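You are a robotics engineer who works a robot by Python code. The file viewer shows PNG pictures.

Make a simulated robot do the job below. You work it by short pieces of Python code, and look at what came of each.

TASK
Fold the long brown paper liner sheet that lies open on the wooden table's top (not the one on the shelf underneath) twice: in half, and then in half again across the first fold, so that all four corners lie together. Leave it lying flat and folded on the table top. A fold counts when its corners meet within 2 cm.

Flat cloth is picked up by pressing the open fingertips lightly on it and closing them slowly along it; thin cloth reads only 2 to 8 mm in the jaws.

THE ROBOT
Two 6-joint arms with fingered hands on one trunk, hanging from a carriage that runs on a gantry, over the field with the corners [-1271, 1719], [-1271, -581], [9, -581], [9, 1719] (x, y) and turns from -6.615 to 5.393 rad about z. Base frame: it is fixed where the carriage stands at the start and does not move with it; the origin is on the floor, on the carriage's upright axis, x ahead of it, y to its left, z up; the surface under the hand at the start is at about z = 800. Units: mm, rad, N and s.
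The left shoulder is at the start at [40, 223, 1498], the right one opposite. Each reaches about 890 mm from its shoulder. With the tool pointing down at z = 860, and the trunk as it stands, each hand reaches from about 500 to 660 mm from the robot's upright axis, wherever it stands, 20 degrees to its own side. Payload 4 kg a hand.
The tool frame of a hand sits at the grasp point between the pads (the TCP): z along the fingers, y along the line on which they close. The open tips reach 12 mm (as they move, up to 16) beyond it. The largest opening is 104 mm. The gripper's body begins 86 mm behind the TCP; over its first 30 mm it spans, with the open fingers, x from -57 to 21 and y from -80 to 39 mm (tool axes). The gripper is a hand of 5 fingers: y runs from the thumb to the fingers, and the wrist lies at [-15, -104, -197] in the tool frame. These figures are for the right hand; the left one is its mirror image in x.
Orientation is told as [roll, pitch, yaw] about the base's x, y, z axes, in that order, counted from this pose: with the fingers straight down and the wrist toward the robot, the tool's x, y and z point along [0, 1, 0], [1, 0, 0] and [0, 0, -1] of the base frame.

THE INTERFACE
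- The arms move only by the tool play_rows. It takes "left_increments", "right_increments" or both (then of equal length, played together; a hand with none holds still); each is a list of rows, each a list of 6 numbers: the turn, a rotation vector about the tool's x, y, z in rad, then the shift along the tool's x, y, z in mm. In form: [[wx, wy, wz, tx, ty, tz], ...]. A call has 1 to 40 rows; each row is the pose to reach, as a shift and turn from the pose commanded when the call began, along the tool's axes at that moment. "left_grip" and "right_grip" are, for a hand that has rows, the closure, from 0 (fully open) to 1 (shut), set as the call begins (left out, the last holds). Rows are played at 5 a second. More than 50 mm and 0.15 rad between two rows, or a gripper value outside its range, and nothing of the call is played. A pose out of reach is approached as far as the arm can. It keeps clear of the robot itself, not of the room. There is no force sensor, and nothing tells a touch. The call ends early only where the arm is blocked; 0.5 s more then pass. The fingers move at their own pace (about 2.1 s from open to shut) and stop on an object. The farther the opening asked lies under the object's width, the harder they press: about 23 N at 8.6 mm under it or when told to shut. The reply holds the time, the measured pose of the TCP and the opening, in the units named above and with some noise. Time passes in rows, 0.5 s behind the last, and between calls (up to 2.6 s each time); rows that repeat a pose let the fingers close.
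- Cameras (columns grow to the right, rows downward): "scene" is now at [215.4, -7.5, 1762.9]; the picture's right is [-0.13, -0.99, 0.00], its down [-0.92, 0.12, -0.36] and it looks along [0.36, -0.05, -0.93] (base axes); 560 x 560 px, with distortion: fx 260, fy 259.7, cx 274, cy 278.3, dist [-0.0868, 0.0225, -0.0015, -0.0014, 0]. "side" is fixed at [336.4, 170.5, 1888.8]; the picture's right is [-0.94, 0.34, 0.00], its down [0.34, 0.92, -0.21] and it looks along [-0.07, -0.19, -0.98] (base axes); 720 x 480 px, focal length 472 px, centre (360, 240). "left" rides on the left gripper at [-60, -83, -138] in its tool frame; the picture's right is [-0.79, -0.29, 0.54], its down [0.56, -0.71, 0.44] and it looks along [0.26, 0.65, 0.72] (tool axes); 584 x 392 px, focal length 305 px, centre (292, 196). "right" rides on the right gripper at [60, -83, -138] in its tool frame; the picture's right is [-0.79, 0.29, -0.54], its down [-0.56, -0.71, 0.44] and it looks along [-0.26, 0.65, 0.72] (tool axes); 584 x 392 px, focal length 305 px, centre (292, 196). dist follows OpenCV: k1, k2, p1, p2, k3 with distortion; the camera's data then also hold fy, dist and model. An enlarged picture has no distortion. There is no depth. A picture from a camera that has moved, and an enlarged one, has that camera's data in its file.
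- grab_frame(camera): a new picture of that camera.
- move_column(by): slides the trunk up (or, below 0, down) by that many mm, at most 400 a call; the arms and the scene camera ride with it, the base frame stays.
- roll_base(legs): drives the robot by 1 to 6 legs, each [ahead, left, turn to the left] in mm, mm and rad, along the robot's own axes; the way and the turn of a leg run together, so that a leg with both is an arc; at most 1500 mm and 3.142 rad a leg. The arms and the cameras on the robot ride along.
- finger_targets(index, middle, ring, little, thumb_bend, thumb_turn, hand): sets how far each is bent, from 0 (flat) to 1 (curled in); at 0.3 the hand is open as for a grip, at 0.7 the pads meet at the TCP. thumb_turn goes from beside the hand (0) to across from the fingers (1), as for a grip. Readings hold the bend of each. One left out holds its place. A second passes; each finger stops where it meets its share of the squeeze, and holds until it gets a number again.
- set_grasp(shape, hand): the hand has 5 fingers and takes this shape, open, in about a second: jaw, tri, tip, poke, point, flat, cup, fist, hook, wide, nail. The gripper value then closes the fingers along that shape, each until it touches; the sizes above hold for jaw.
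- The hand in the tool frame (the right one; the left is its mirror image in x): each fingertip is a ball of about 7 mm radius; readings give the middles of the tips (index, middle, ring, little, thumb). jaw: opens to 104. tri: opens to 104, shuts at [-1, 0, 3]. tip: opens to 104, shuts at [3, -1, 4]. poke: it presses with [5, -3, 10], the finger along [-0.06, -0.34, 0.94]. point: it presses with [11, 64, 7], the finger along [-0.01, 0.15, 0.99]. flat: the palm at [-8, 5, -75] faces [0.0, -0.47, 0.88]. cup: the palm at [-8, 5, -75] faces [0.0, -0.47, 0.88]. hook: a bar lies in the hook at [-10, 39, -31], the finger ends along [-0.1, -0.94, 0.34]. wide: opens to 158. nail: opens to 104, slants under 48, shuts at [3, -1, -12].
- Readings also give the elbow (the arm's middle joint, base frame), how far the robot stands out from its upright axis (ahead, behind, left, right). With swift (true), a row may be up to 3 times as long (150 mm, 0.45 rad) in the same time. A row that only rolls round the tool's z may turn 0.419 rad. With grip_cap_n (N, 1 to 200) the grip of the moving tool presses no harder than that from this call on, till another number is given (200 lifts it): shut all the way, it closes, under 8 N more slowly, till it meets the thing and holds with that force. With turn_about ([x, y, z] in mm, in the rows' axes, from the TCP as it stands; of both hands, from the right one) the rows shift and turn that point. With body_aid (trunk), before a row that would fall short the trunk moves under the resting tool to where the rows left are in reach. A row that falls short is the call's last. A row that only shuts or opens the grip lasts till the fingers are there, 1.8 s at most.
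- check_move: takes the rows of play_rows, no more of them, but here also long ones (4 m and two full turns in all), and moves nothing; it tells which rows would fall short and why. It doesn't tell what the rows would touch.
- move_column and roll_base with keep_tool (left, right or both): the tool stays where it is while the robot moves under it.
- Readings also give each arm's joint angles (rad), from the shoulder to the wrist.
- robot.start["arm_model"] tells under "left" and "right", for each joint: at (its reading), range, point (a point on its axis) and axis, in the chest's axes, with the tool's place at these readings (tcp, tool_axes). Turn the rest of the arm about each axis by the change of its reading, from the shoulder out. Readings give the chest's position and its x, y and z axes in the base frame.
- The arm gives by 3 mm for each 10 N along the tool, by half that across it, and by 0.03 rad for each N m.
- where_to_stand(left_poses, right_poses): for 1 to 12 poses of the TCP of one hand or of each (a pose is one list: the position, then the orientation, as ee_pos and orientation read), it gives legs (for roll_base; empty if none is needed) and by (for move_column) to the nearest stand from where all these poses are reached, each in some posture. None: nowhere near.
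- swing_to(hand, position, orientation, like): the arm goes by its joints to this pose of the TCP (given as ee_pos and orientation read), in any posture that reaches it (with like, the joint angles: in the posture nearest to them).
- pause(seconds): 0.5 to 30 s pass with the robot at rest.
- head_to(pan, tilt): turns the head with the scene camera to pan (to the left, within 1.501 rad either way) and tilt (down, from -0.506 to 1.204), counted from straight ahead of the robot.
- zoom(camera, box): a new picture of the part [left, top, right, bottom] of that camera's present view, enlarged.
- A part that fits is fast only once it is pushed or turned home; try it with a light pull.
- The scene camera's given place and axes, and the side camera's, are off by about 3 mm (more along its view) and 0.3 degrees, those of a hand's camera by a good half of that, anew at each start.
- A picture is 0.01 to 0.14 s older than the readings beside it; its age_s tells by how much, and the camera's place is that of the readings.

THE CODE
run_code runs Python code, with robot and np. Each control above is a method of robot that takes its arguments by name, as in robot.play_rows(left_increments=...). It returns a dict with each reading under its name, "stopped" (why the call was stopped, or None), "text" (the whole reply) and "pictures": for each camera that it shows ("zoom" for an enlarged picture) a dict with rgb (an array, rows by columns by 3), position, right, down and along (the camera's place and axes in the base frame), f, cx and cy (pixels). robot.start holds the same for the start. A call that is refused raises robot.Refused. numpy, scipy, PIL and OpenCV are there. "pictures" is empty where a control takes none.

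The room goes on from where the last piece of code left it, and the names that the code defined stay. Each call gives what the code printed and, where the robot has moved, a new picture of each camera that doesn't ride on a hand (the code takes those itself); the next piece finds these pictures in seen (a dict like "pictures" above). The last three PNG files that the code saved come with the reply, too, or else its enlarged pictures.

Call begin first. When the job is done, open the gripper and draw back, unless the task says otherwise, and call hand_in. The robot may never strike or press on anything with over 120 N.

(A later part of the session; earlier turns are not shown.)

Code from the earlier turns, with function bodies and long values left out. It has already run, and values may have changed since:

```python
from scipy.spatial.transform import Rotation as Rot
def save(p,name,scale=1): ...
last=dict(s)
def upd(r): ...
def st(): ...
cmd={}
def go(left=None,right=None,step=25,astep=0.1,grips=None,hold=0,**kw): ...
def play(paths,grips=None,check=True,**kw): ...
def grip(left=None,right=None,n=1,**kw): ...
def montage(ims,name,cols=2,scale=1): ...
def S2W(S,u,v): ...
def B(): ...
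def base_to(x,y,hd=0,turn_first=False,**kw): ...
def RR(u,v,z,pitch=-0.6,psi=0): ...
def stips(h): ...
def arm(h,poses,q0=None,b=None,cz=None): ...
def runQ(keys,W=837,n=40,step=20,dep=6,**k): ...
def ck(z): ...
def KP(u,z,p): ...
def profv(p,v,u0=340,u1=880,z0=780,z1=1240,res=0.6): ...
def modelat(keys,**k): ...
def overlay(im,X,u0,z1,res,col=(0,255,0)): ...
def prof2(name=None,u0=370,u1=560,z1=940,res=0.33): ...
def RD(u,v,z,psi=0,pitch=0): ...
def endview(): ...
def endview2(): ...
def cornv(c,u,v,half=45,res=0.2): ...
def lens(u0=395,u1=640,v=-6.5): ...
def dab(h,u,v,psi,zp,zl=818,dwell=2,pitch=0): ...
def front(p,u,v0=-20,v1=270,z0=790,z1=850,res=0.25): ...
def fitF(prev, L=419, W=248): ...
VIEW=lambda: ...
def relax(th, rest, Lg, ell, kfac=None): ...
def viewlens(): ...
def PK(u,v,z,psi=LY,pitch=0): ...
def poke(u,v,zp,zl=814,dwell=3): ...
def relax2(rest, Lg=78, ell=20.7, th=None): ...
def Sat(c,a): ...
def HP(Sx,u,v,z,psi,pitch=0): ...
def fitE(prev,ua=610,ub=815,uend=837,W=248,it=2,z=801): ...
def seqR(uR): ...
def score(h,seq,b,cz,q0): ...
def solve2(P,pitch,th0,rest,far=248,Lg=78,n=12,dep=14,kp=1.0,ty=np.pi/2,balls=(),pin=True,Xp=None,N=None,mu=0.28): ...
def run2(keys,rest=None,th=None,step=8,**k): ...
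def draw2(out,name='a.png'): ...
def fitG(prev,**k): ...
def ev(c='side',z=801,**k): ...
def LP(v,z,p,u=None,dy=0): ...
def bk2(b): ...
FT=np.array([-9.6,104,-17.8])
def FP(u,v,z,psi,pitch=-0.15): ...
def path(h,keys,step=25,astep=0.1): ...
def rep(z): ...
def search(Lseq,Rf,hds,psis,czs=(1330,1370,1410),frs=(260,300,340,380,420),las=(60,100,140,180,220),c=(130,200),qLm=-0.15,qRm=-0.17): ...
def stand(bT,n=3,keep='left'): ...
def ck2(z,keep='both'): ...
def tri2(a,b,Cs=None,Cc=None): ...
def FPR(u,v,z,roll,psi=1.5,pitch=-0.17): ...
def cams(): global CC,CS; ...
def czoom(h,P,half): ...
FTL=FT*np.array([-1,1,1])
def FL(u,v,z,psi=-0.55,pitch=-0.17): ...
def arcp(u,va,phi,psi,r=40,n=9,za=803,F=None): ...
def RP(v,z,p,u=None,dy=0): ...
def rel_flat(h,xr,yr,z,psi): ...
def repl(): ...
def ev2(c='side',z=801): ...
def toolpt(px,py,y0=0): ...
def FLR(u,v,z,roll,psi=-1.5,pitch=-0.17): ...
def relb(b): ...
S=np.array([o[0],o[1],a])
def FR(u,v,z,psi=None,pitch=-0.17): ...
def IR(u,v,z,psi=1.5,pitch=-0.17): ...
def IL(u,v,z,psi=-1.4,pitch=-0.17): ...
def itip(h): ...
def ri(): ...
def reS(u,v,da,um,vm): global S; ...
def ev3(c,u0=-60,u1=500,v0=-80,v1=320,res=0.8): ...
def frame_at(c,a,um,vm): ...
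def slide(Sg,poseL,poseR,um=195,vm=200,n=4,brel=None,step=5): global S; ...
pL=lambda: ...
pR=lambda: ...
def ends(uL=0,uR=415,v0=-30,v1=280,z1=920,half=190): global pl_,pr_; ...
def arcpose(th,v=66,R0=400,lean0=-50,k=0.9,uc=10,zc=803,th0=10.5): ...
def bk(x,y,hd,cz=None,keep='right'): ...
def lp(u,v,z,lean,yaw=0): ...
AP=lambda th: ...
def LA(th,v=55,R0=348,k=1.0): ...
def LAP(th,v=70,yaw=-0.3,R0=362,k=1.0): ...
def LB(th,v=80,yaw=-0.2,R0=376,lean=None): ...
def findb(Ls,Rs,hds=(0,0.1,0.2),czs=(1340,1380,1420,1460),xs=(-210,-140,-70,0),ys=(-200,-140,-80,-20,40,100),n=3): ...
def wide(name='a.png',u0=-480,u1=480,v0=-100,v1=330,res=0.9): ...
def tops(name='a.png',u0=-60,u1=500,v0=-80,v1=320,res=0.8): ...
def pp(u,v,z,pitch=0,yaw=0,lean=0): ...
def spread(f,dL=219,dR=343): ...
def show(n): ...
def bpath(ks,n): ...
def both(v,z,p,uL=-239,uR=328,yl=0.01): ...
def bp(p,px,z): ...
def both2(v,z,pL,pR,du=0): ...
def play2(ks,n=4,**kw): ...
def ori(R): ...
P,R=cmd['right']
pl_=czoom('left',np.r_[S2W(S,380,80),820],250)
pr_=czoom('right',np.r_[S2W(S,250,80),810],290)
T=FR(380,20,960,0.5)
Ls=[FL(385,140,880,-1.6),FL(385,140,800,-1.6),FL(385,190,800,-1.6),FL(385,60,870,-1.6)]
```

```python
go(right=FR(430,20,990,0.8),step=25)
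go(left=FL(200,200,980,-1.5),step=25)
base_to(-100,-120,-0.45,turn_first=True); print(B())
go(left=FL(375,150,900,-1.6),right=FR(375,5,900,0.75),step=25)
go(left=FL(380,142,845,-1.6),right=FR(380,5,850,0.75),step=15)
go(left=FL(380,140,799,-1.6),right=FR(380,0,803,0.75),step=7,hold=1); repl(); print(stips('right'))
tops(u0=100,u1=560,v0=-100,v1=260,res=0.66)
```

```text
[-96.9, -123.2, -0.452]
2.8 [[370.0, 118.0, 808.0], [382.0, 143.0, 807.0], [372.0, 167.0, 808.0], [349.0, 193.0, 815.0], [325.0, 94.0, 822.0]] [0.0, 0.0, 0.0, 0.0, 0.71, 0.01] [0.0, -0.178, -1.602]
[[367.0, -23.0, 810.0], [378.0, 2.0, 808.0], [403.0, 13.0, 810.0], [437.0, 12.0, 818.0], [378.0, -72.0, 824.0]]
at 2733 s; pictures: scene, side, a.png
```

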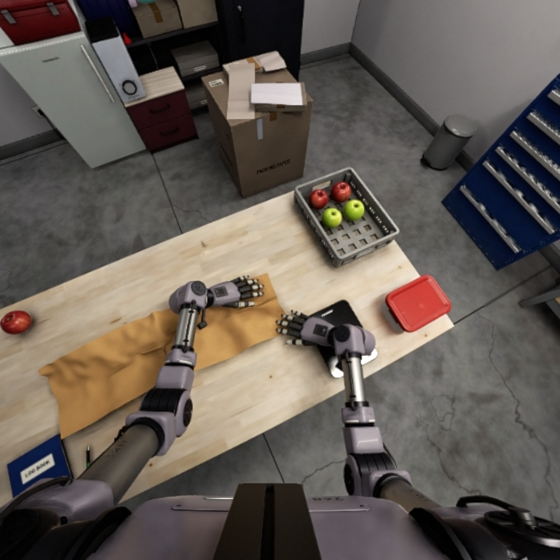

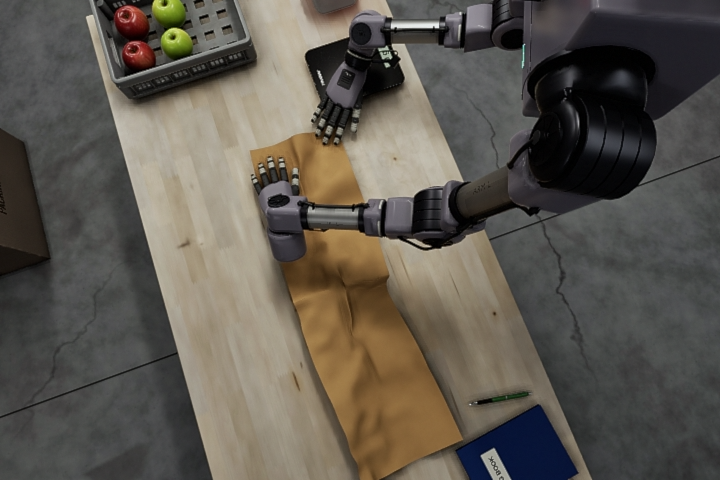

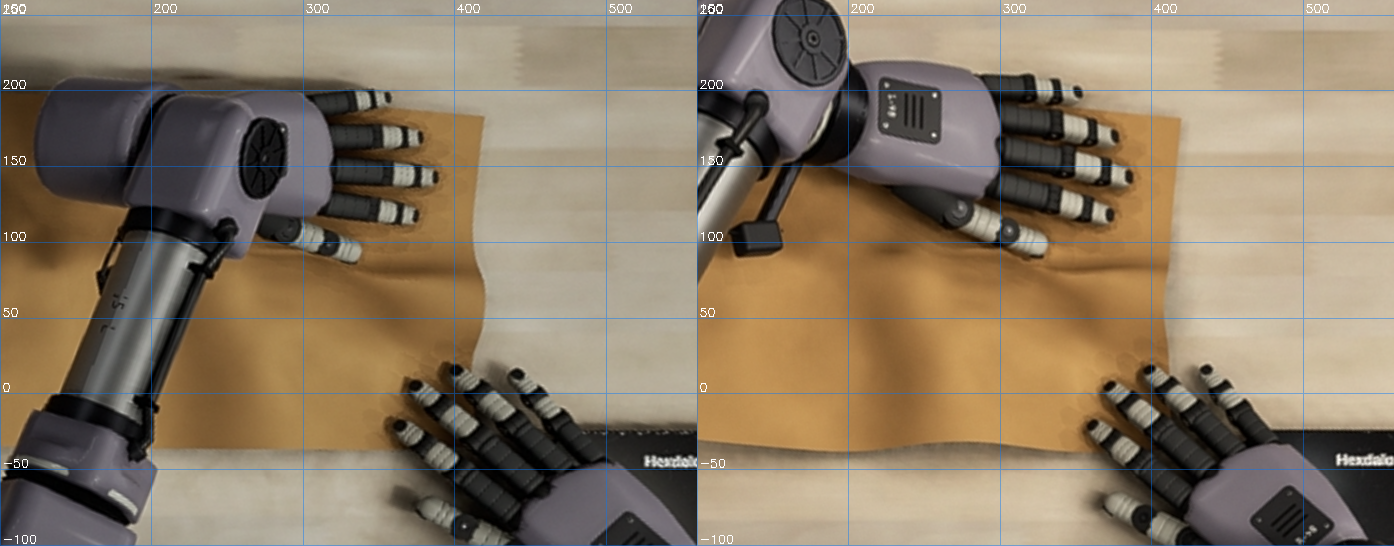

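```python
go(right=FR(380,0,799,0.75),step=5)
go(left=FL(380,170,799,-1.6),step=5,hold=3); repl(); print(stips('right'))
go(right=FR(380,0,850,0.75),step=15)
tops(u0=100,u1=560,v0=-100,v1=260,res=0.66)
```

```text
5.3 [[370.0, 146.0, 811.0], [381.0, 171.0, 808.0], [373.0, 195.0, 811.0], [350.0, 221.0, 818.0], [325.0, 122.0, 825.0]] [0.0, 0.0, 0.0, 0.0, 0.71, 0.01] [0.002, -0.188, -1.613]
[[367.0, -21.0, 810.0], [377.0, 5.0, 807.0], [403.0, 14.0, 809.0], [437.0, 13.0, 818.0], [378.0, -70.0, 824.0]]
at 2739 s; pictures: scene, side, a.png
```

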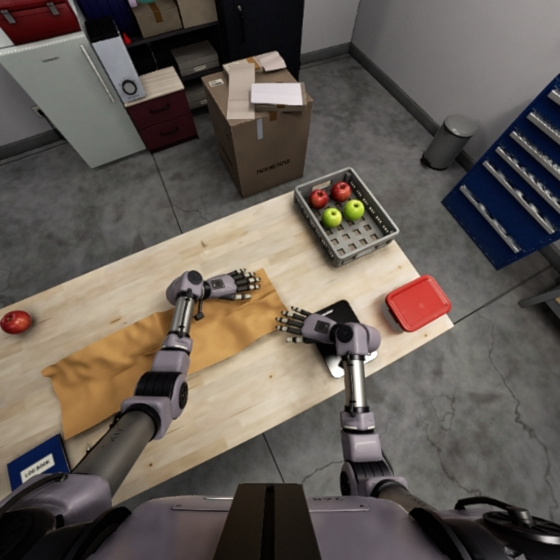

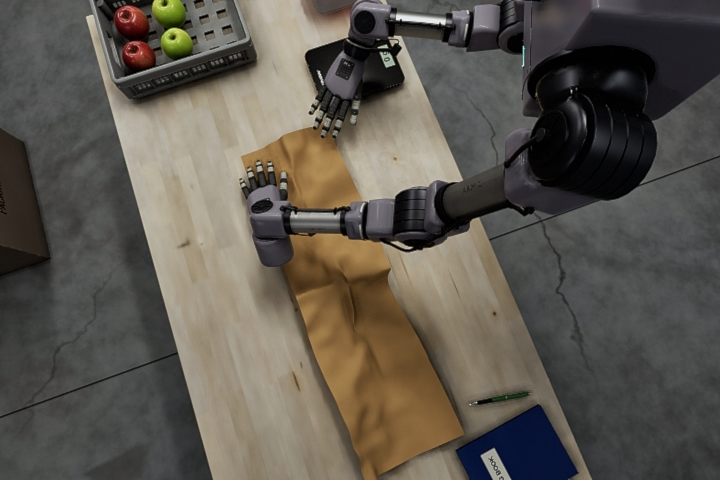

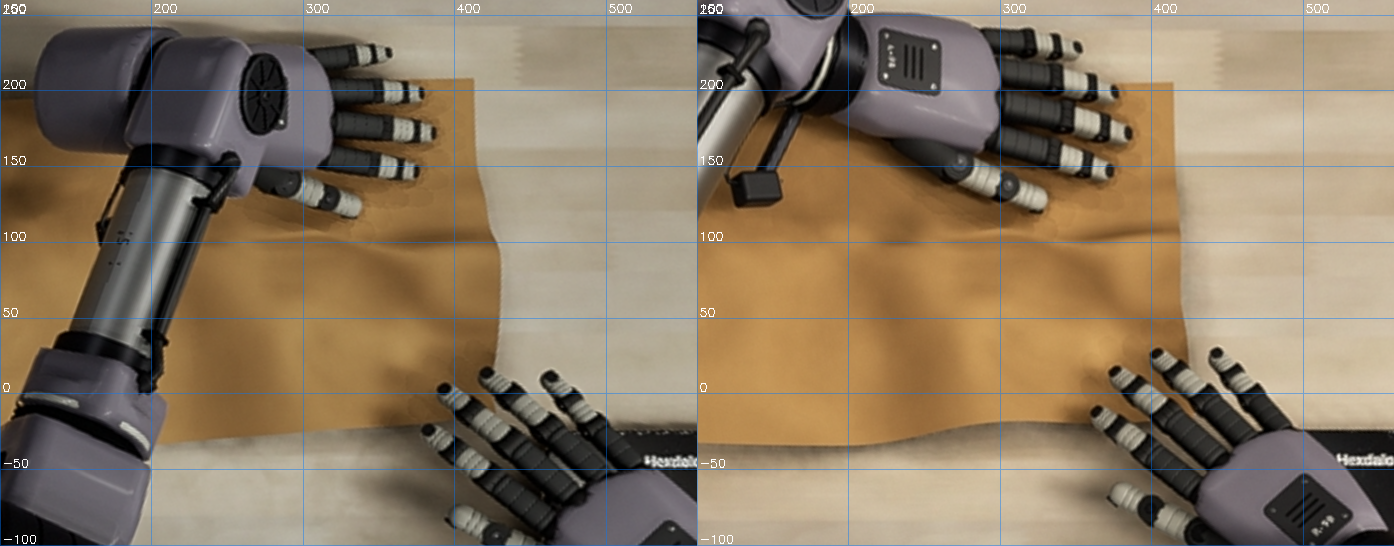

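```python
go(right=FR(382,76,860,0.7),step=15)
go(right=FR(382,74,799,0.7),step=7,hold=1); print(stips('right'),last['right_joint angles'])
go(left=FL(380,172,850,-1.6),step=12)
go(left=FL(330,215,890,-1.6),step=20)
tops(u0=100,u1=560,v0=-100,v1=260,res=0.66)
pr_=czoom('right',np.r_[S2W(S,350,170),810],200); pl_=czoom('left',np.r_[S2W(S,400,150),810],200); montage([pl_,pr_],'b.png')
```

```text
[[367.0, 53.0, 808.0], [378.0, 79.0, 808.0], [403.0, 87.0, 809.0], [438.0, 84.0, 817.0], [375.0, 3.0, 822.0]] [0.026, -0.138, 0.0, 1.361, 0.696, -1.11, -1.4]
at 2747 s; pictures: scene, side, a.png, b.png
```

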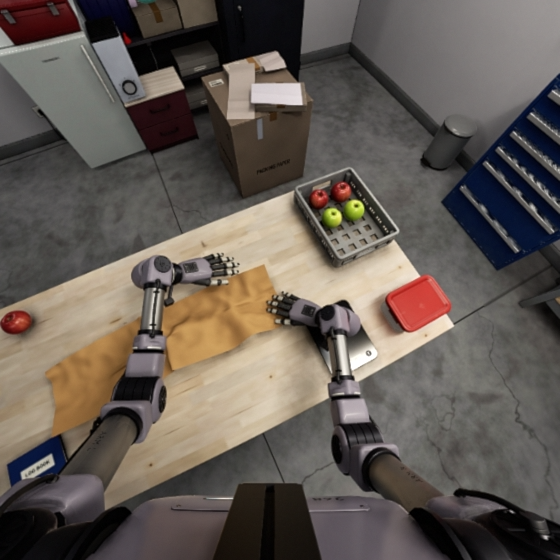

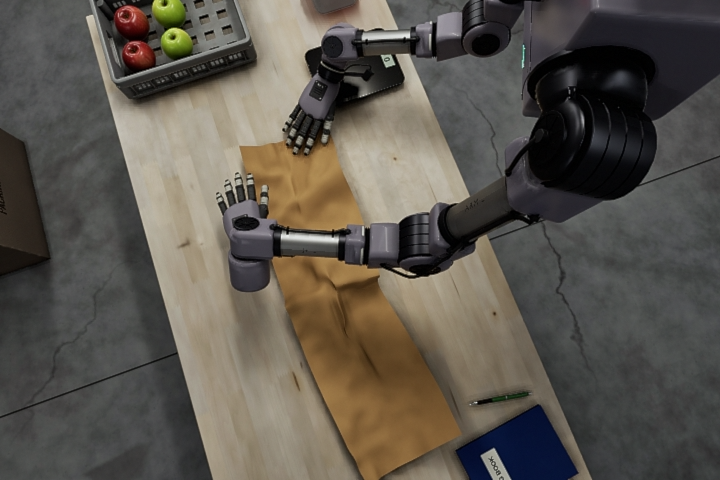

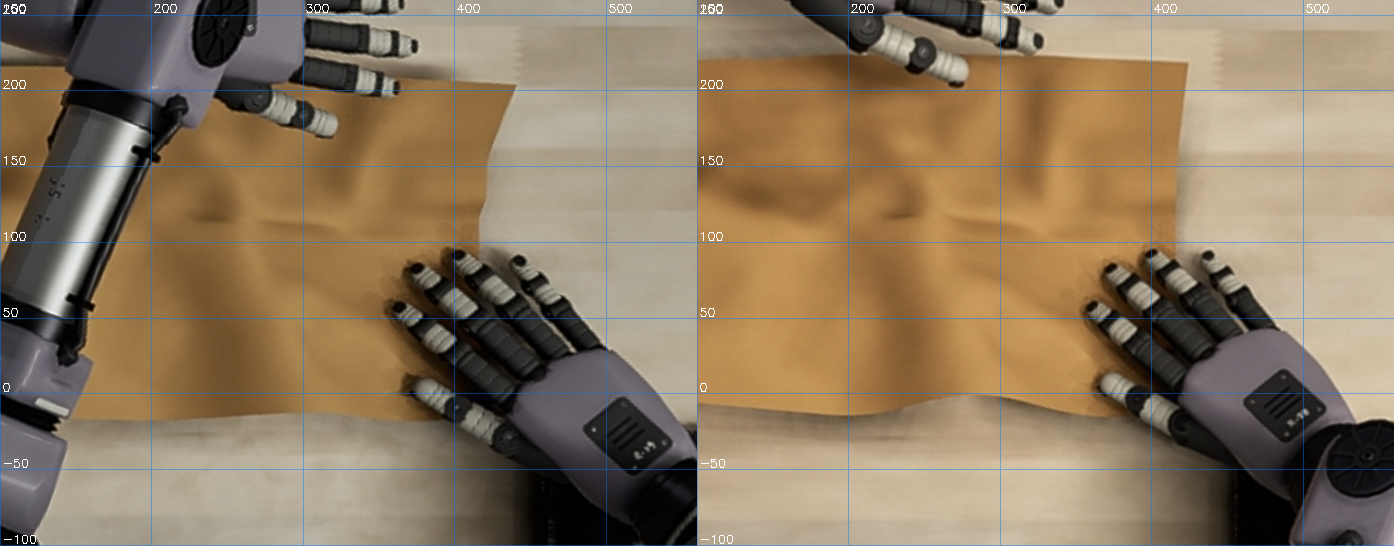

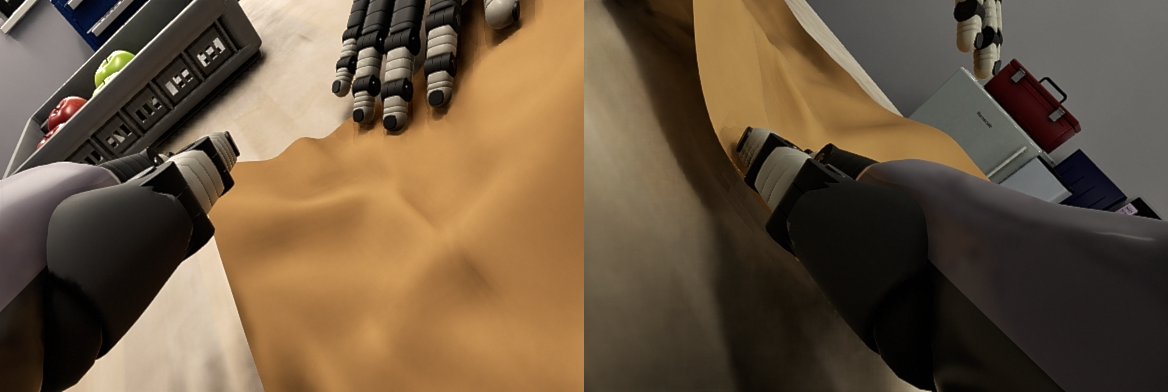

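```python
Ls=[FL(385,160,890,-1.95),FL(385,133,799,-1.95)]
Rs=[FR(382,74,799,0.7),FR(350,-70,803,0.7),FR(360,110,850,0.7)]
print(np.round(arm('left',Ls),2)); print(np.round(arm('right',Rs),2))
b=findb(Ls,Rs,hds=(-0.6,-0.45,-0.3),czs=(1370,1410),xs=(-100,-50,0),ys=(-200,-160,-120,-80,-40),n=4)
```

```text
[[ 0.    0.28  0.44  0.47  0.04  0.    1.07  0.85 -1.51 -1.56]
 [ 0.    0.08  0.42  0.59  0.02  0.    0.55  0.89 -1.24 -1.86]]
[[ 0.    0.39  0.26  0.03 -0.15  0.    1.36  0.67 -1.12 -1.39]
 [ 0.    0.4   0.31 -0.38 -0.09  0.    1.76  0.74 -1.15 -1.44]
 [ 0.    0.44  0.15  0.05 -0.25  0.    1.47  0.52 -1.22 -1.29]]
(0.02, -0.6, 1410, 0, -40, [0.0, 0.33, 0.31, -0.09, 1.15, 1078.31, -1.24], [0.0, 0.39, 0.31, -0.1, 1.4, 1064.93, -1.2])
(0.01, -0.6, 1370, 0, -40, [0.0, 0.4, 0.3, -0.1, 1.35, 1036.22, -1.35], [0.0, 0.38, 0.29, -0.11, 1.58, 1025.09, -1.25])
(0.01, -0.45, 1410, -50, -80, [0.0, 0.19, 0.31, -0.09, 0.81, 1103.15, -1.26], [0.0, 0.37, 0.29, -0.11, 1.45, 1064.94, -1.09])
(-0.01, -0.45, 1370, -50, -80, [0.0, 0.3, 0.3, -0.1, 1.08, 1057.65, -1.39], [0.0, 0.37, 0.27, -0.13, 1.62, 1024.63, -1.16])
at 2747 s; pictures: none, as the robot has not moved
```

```python
go(left=FL(340,170,910,-1.9),step=25)
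bk(-25,-60,-0.52,None,'both')
go(right=FR(382,74,799,0.7),step=4)
go(left=FL(388,140,880,-2.0),step=20)
go(left=FL(388,138,835,-2.0),step=10)
go(left=FL(388,136,799,-2.0),step=7,hold=1); repl(); print(last['left_joint angles'])
go(right=FR(385,70,850,0.7),step=12)
go(right=FR(370,-85,880,0.6),step=25); print(last['right_joint angles'])
tops(u0=100,u1=560,v0=-100,v1=260,res=0.66)
pr_=czoom('right',np.r_[S2W(S,330,0),820],250); save(pr_,'b.png')
```

```text
[-22.3, -57.7, -0.519] None [434.2  -4.1 767.2] [240.2 195.7 875.2]
1.1 [[370.0, 118.0, 807.0], [392.0, 135.0, 807.0], [392.0, 161.0, 807.0], [380.0, 194.0, 814.0], [320.0, 112.0, 820.0]] [0.0, 0.0, 0.0, 0.0, 0.71, 0.01] [0.004, -0.184, -1.998]
[0.382, -0.091, 0.0, 0.897, 0.782, -1.267, -1.693]
[-0.593, 0.304, 0.0, 2.094, 1.005, -1.075, -1.199]
at 2767 s; pictures: scene, side, a.png, b.png
```

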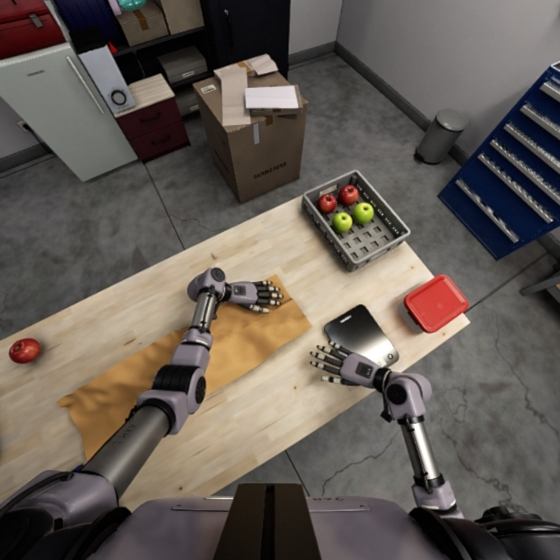

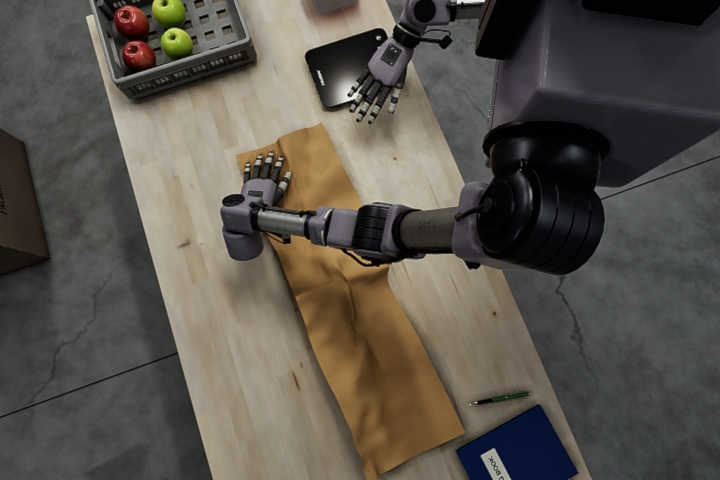

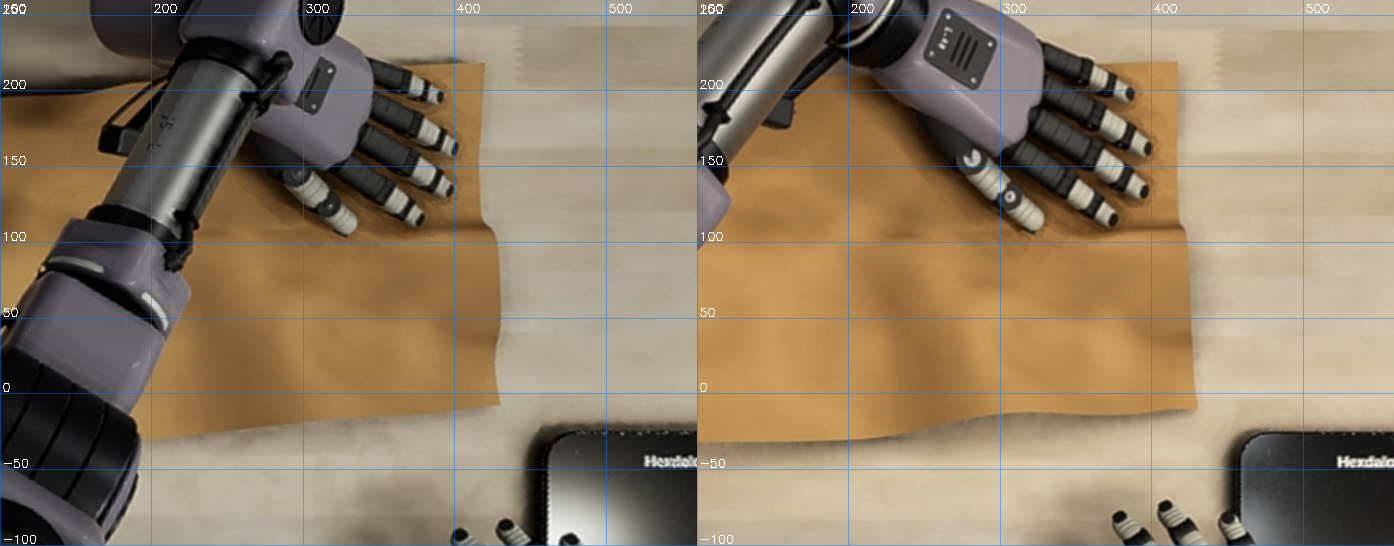

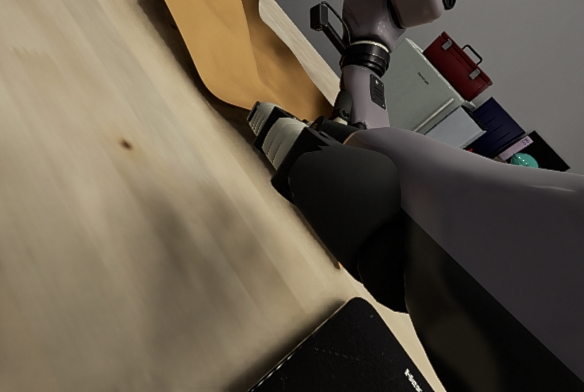

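```python
go(right=FR(375,15,860,0.7),step=25)
go(right=FR(375,15,801,0.7),step=8)
go(right=FR(375,-2,800,0.7),step=5,hold=1)
go(left=FL(388,136,865,-2.0),step=12)
go(left=FL(392,112,865,-2.1),step=12)
tops(u0=100,u1=560,v0=-100,v1=260,res=0.66); print(stips('left'),last['left_joint angles'])
```

```text
[[372.0, 93.0, 870.0], [394.0, 110.0, 866.0], [398.0, 134.0, 869.0], [390.0, 169.0, 877.0], [322.0, 93.0, 884.0]] [0.295, -0.148, 0.0, 1.239, 0.672, -1.52, -1.574]
at 2775 s; pictures: scene, side, a.png
```

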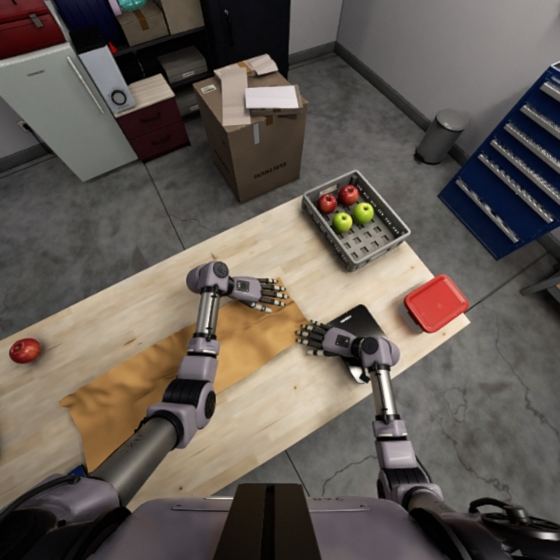

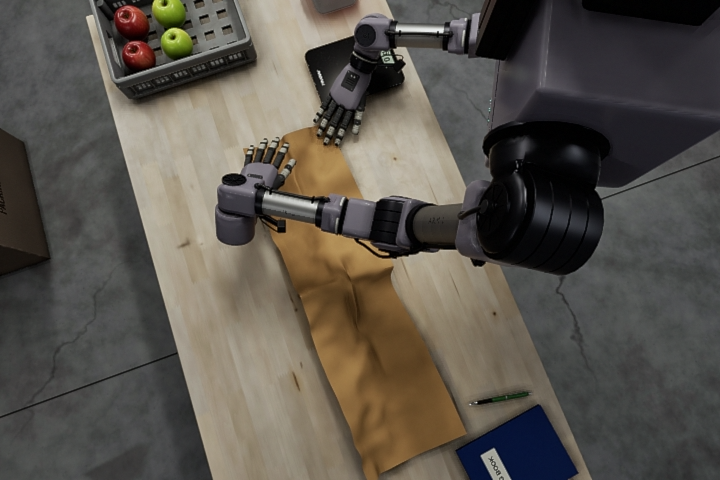

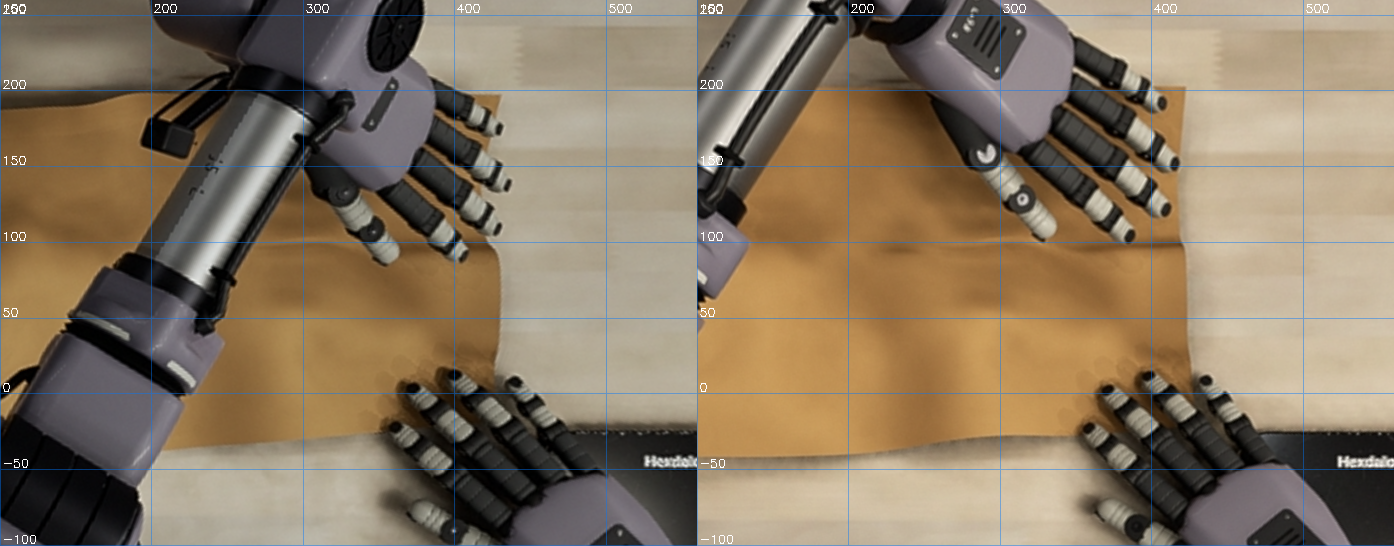

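```python
go(left=FL(392,112,832,-2.1),step=10)
go(left=FL(392,121,798,-2.1),step=6,hold=1); repl(); print(last['left_joint angles'])
go(right=FR(375,-5,850,0.7),step=12)
go(right=FR(300,-85,850,0.6),step=25); print(last['right_joint angles'])
go(right=FR(290,-75,812,0.6),step=12); print(stips('right'),last['right_joint angles'])
tops(u0=100,u1=560,v0=-100,v1=260,res=0.66)
pr_=czoom('right',np.r_[S2W(S,280,-20),815],200); save(pr_,'b.png')
```

```text
3.1 [[372.0, 101.0, 809.0], [395.0, 116.0, 808.0], [399.0, 144.0, 807.0], [390.0, 177.0, 814.0], [322.0, 102.0, 821.0]] [0.0, 0.0, 0.0, 0.0, 0.71, 0.01] [0.003, -0.182, -2.104]
[0.445, -0.106, 0.0, 0.792, 0.766, -1.304, -1.78]
[-0.637, 0.03, 0.0, 2.047, 0.831, -1.119, -1.361]
[[279.0, -97.0, 816.0], [294.0, -74.0, 812.0], [320.0, -67.0, 815.0], [353.0, -73.0, 825.0], [282.0, -147.0, 831.0]] [-0.576, -0.019, 0.0, 1.894, 0.829, -1.073, -1.452]
at 2784 s; pictures: scene, side, a.png, b.png
```

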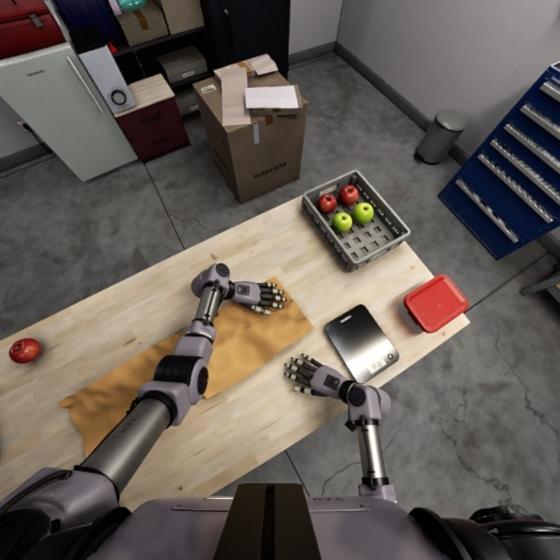

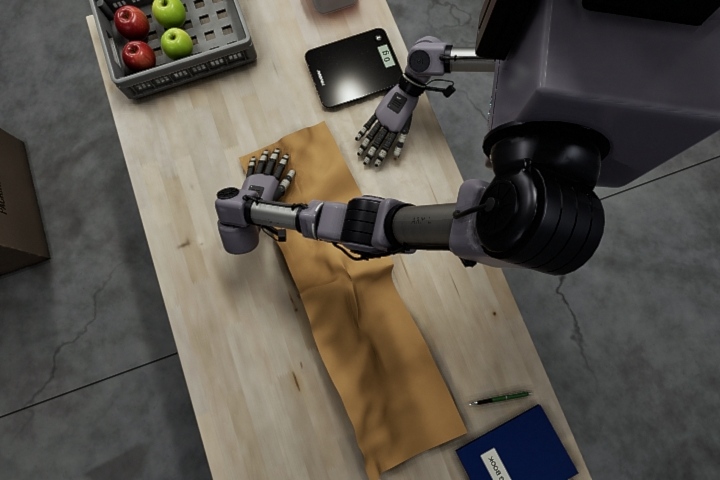

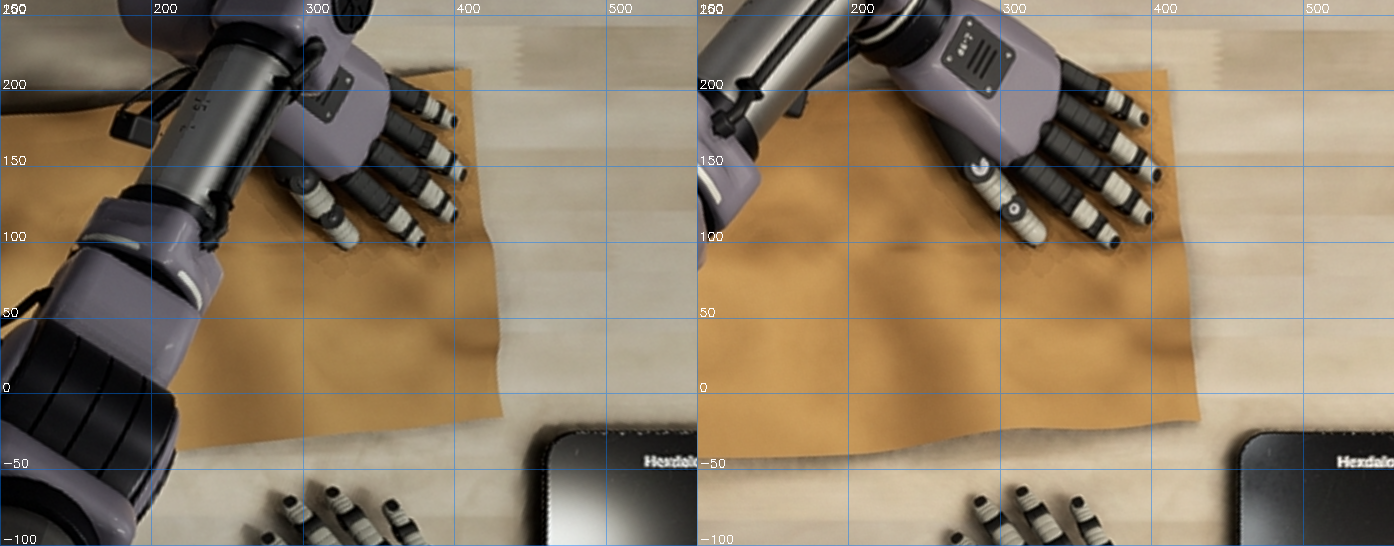

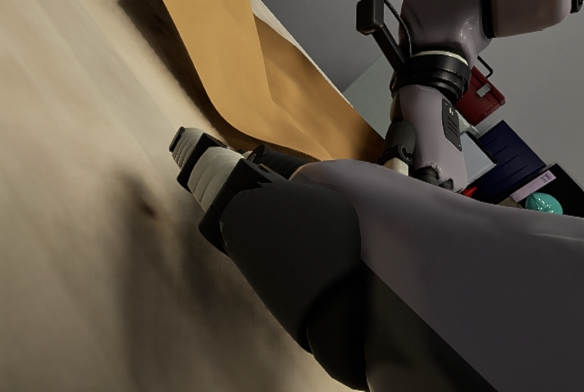

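```python
def FG(h,u,v,z,psi,roll=0,pitch=-0.17):
    P,R=RR(u,v,z,pitch,psi); a=S[2]+psi; ax=np.array([np.cos(a),np.sin(a),0])
    R=Rot.from_rotvec(ax*roll).as_matrix()@R
    return (P-R@(FT if h=='right' else FTL),R)
go(right=FG('right',278,-70,805,0.6,0.1),step=6,hold=1); print(stips('right'))
go(right=FG('right',278,-22,805,0.6,0.1),step=8); print(stips('right'),last['right_joint angles'])
tops(u0=100,u1=560,v0=-100,v1=260,res=0.66)
pr_=czoom('right',np.r_[S2W(S,280,-20),815],200); save(pr_,'b.png')
```

```text
[[266.0, -90.0, 814.0], [281.0, -67.0, 807.0], [307.0, -61.0, 807.0], [341.0, -66.0, 815.0], [271.0, -139.0, 831.0]]
[[265.0, -43.0, 815.0], [280.0, -20.0, 808.0], [306.0, -14.0, 808.0], [340.0, -19.0, 816.0], [270.0, -92.0, 832.0]] [-0.429, -0.122, 0.0, 1.785, 0.731, -1.178, -1.368]
at 2787 s; pictures: scene, side, a.png, b.png
```

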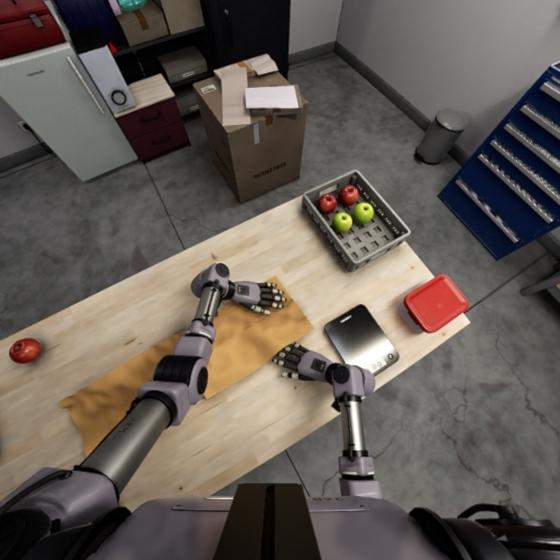

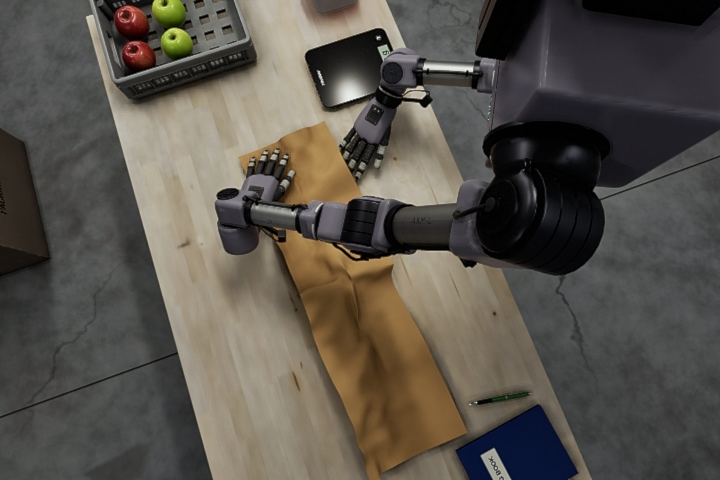

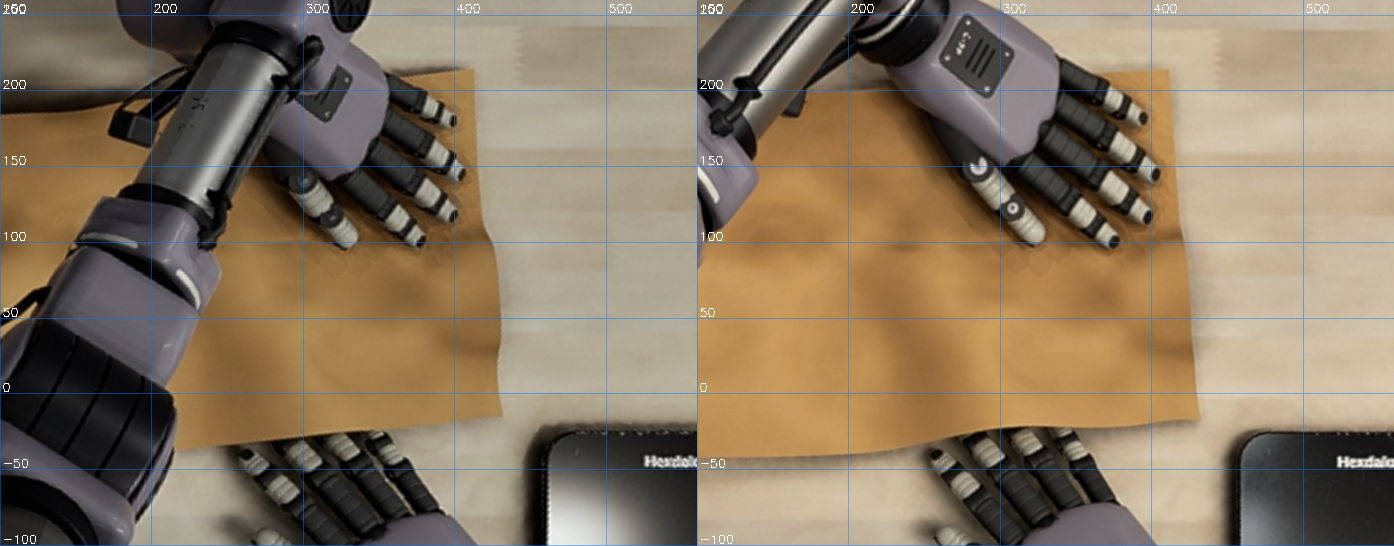

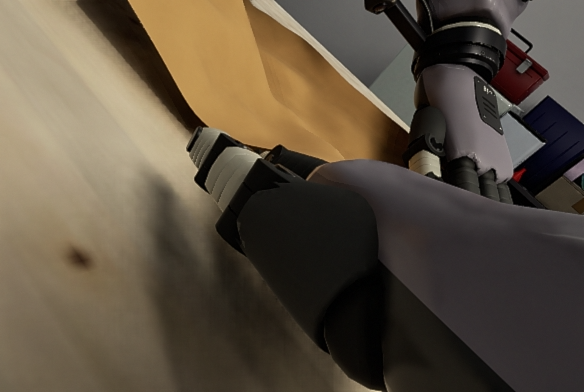

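```python
keys=[FG('right',295,5,812,0.62,0.1),FG('right',330,42,836,0.7,0.08),FG('right',350,74,858,0.78,0.05)]
k2=[FG('right',355,100,863,0.85,0.05),FG('right',358,124,857,0.9,0.05)]
print(np.round(arm('right',keys+k2),2))
play({'right':path('right',keys,step=8)}); repl()
wide(u0=-480,u1=520,v0=-120,v1=310)
```

```text
[[ 0.    0.41  0.29 -0.34 -0.11  0.    1.75  0.72 -1.23 -1.34]
 [ 0.    0.43  0.34 -0.19 -0.06  0.    1.71  0.75 -1.34 -1.31]
 [ 0.    0.44  0.36 -0.06 -0.05  0.    1.66  0.76 -1.43 -1.33]
 [ 0.    0.44  0.35  0.06 -0.05  0.    1.54  0.75 -1.48 -1.37]
 [ 0.    0.4   0.33  0.17 -0.07  0.    1.39  0.75 -1.48 -1.43]]
3.3 [[373.0, 105.0, 809.0], [395.0, 121.0, 804.0], [399.0, 147.0, 809.0], [391.0, 180.0, 815.0], [322.0, 104.0, 822.0]] [0.0, 0.0, 0.0, 0.0, 0.7, 0.0] [0.003, -0.191, -2.101]
at 2793 s; pictures: scene, side, a.png
```

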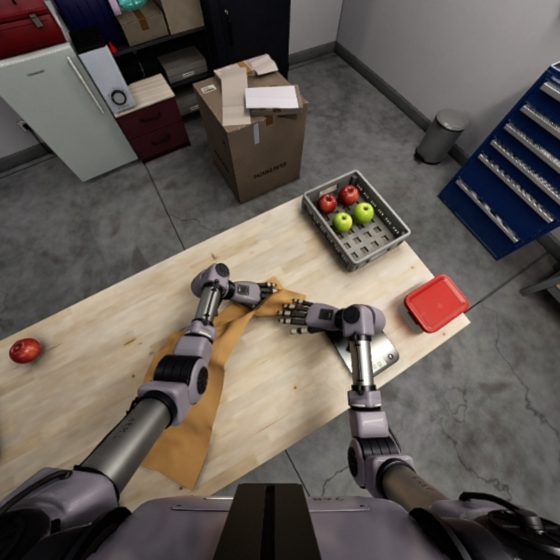

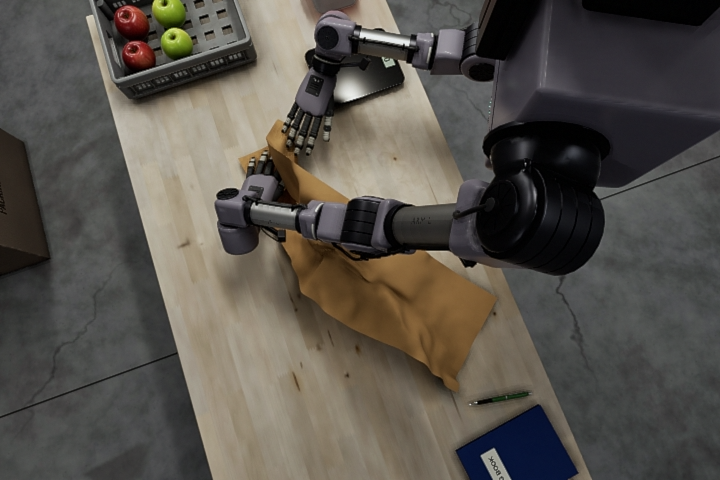

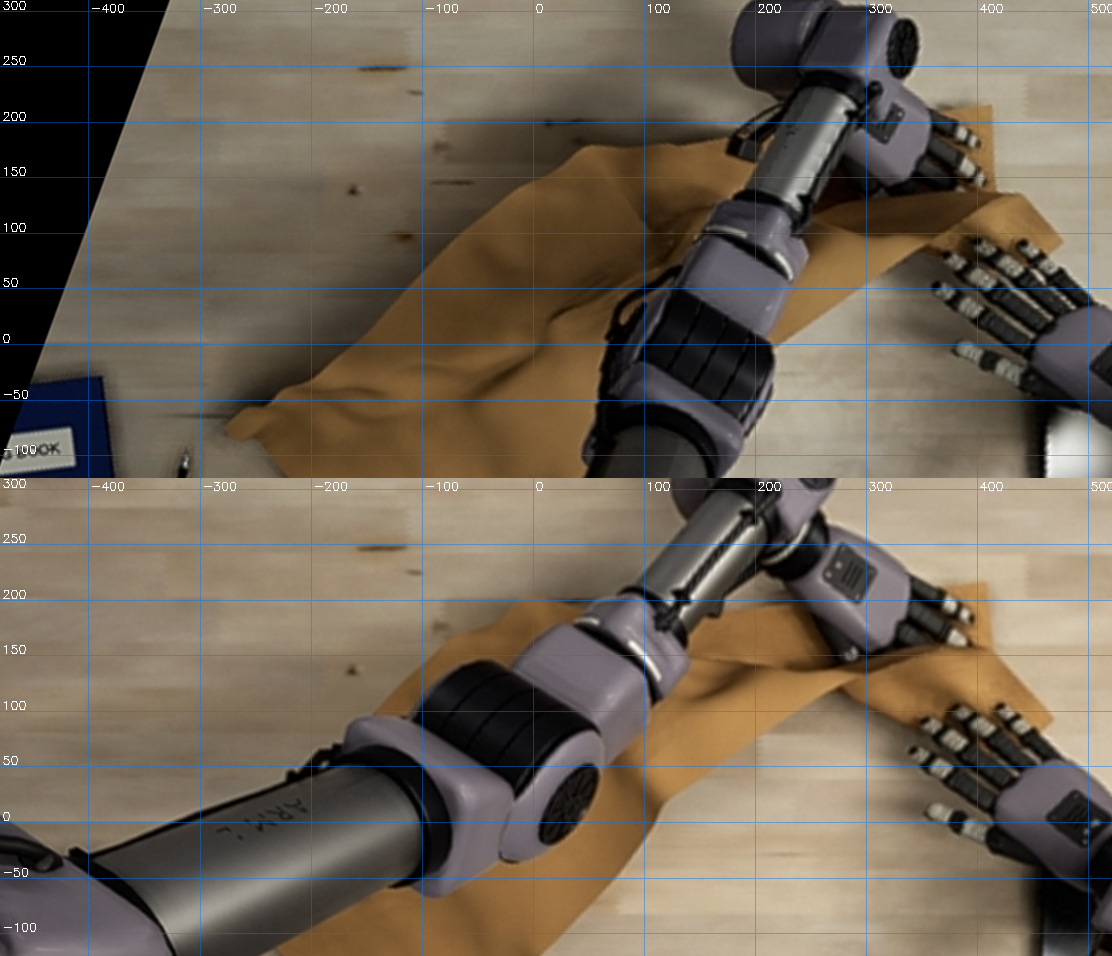

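```python
keys=[FG('right',330,42,840,0.7,0.08),FG('right',298,8,835,0.62,0.1),FG('right',280,-12,835,0.6,0.1)]
play({'right':path('right',keys,step=8)}); repl()
wide(u0=-480,u1=520,v0=-250,v1=260)
```

```text
2.9 [[373.0, 105.0, 808.0], [395.0, 122.0, 806.0], [399.0, 147.0, 808.0], [391.0, 180.0, 815.0], [324.0, 103.0, 823.0]] [0.0, 0.0, 0.0, 0.0, 0.32, 0.0] [0.004, -0.19, -2.101]
at 2801 s; pictures: scene, side, a.png
```

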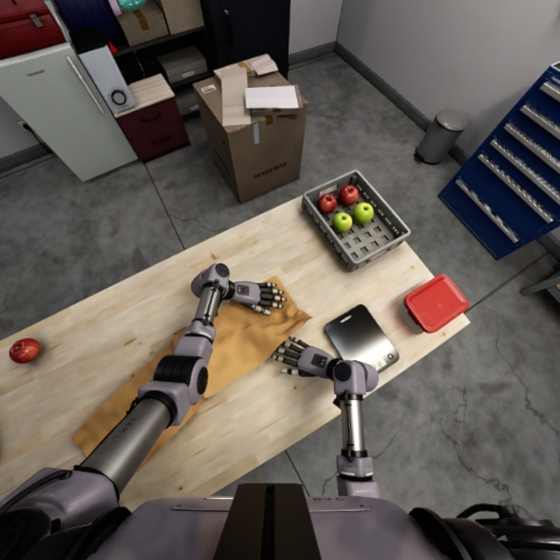

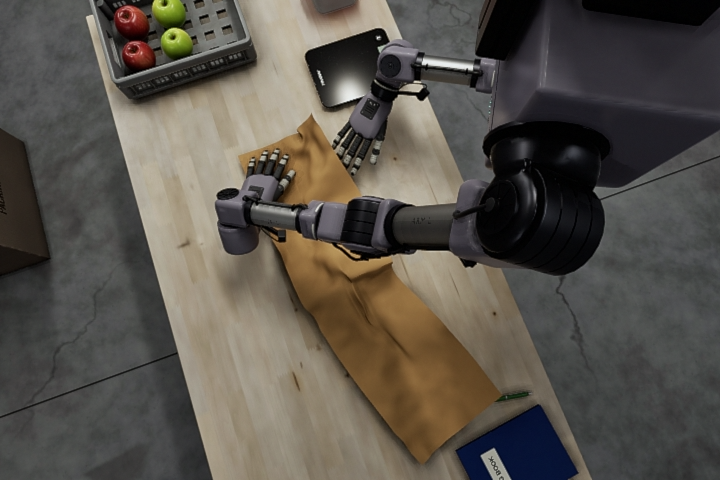

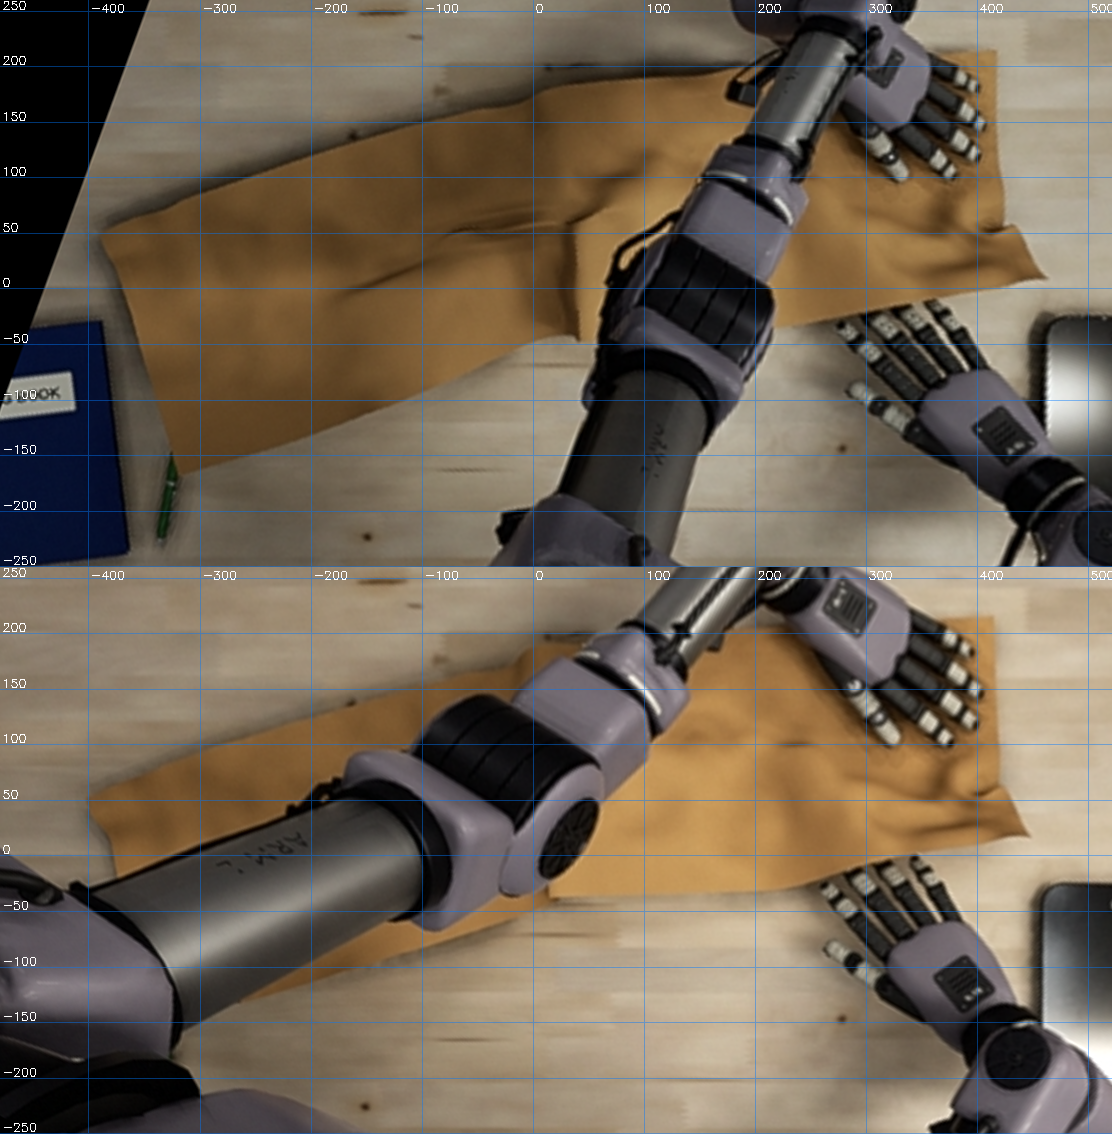

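```python
go(right=FG('right',280,-60,832,0.6,0.05),step=12)
go(right=FR(330,-70,930,0.6),step=25)
go(left=FL(390,130,840,-2.1),step=10)
go(left=FL(330,170,950,-1.7),step=25)
go(left=rel_flat('left',480,200,1010,-0.6),right=rel_flat('right',470,-200,1030,0.7),step=30)
base_to(-230,50,0); print(B())
wide(u0=-480,u1=520,v0=-220,v1=290)
```

```text
[-233.8, 53.6, 0.005]
at 2814 s; pictures: scene, side, a.png
```

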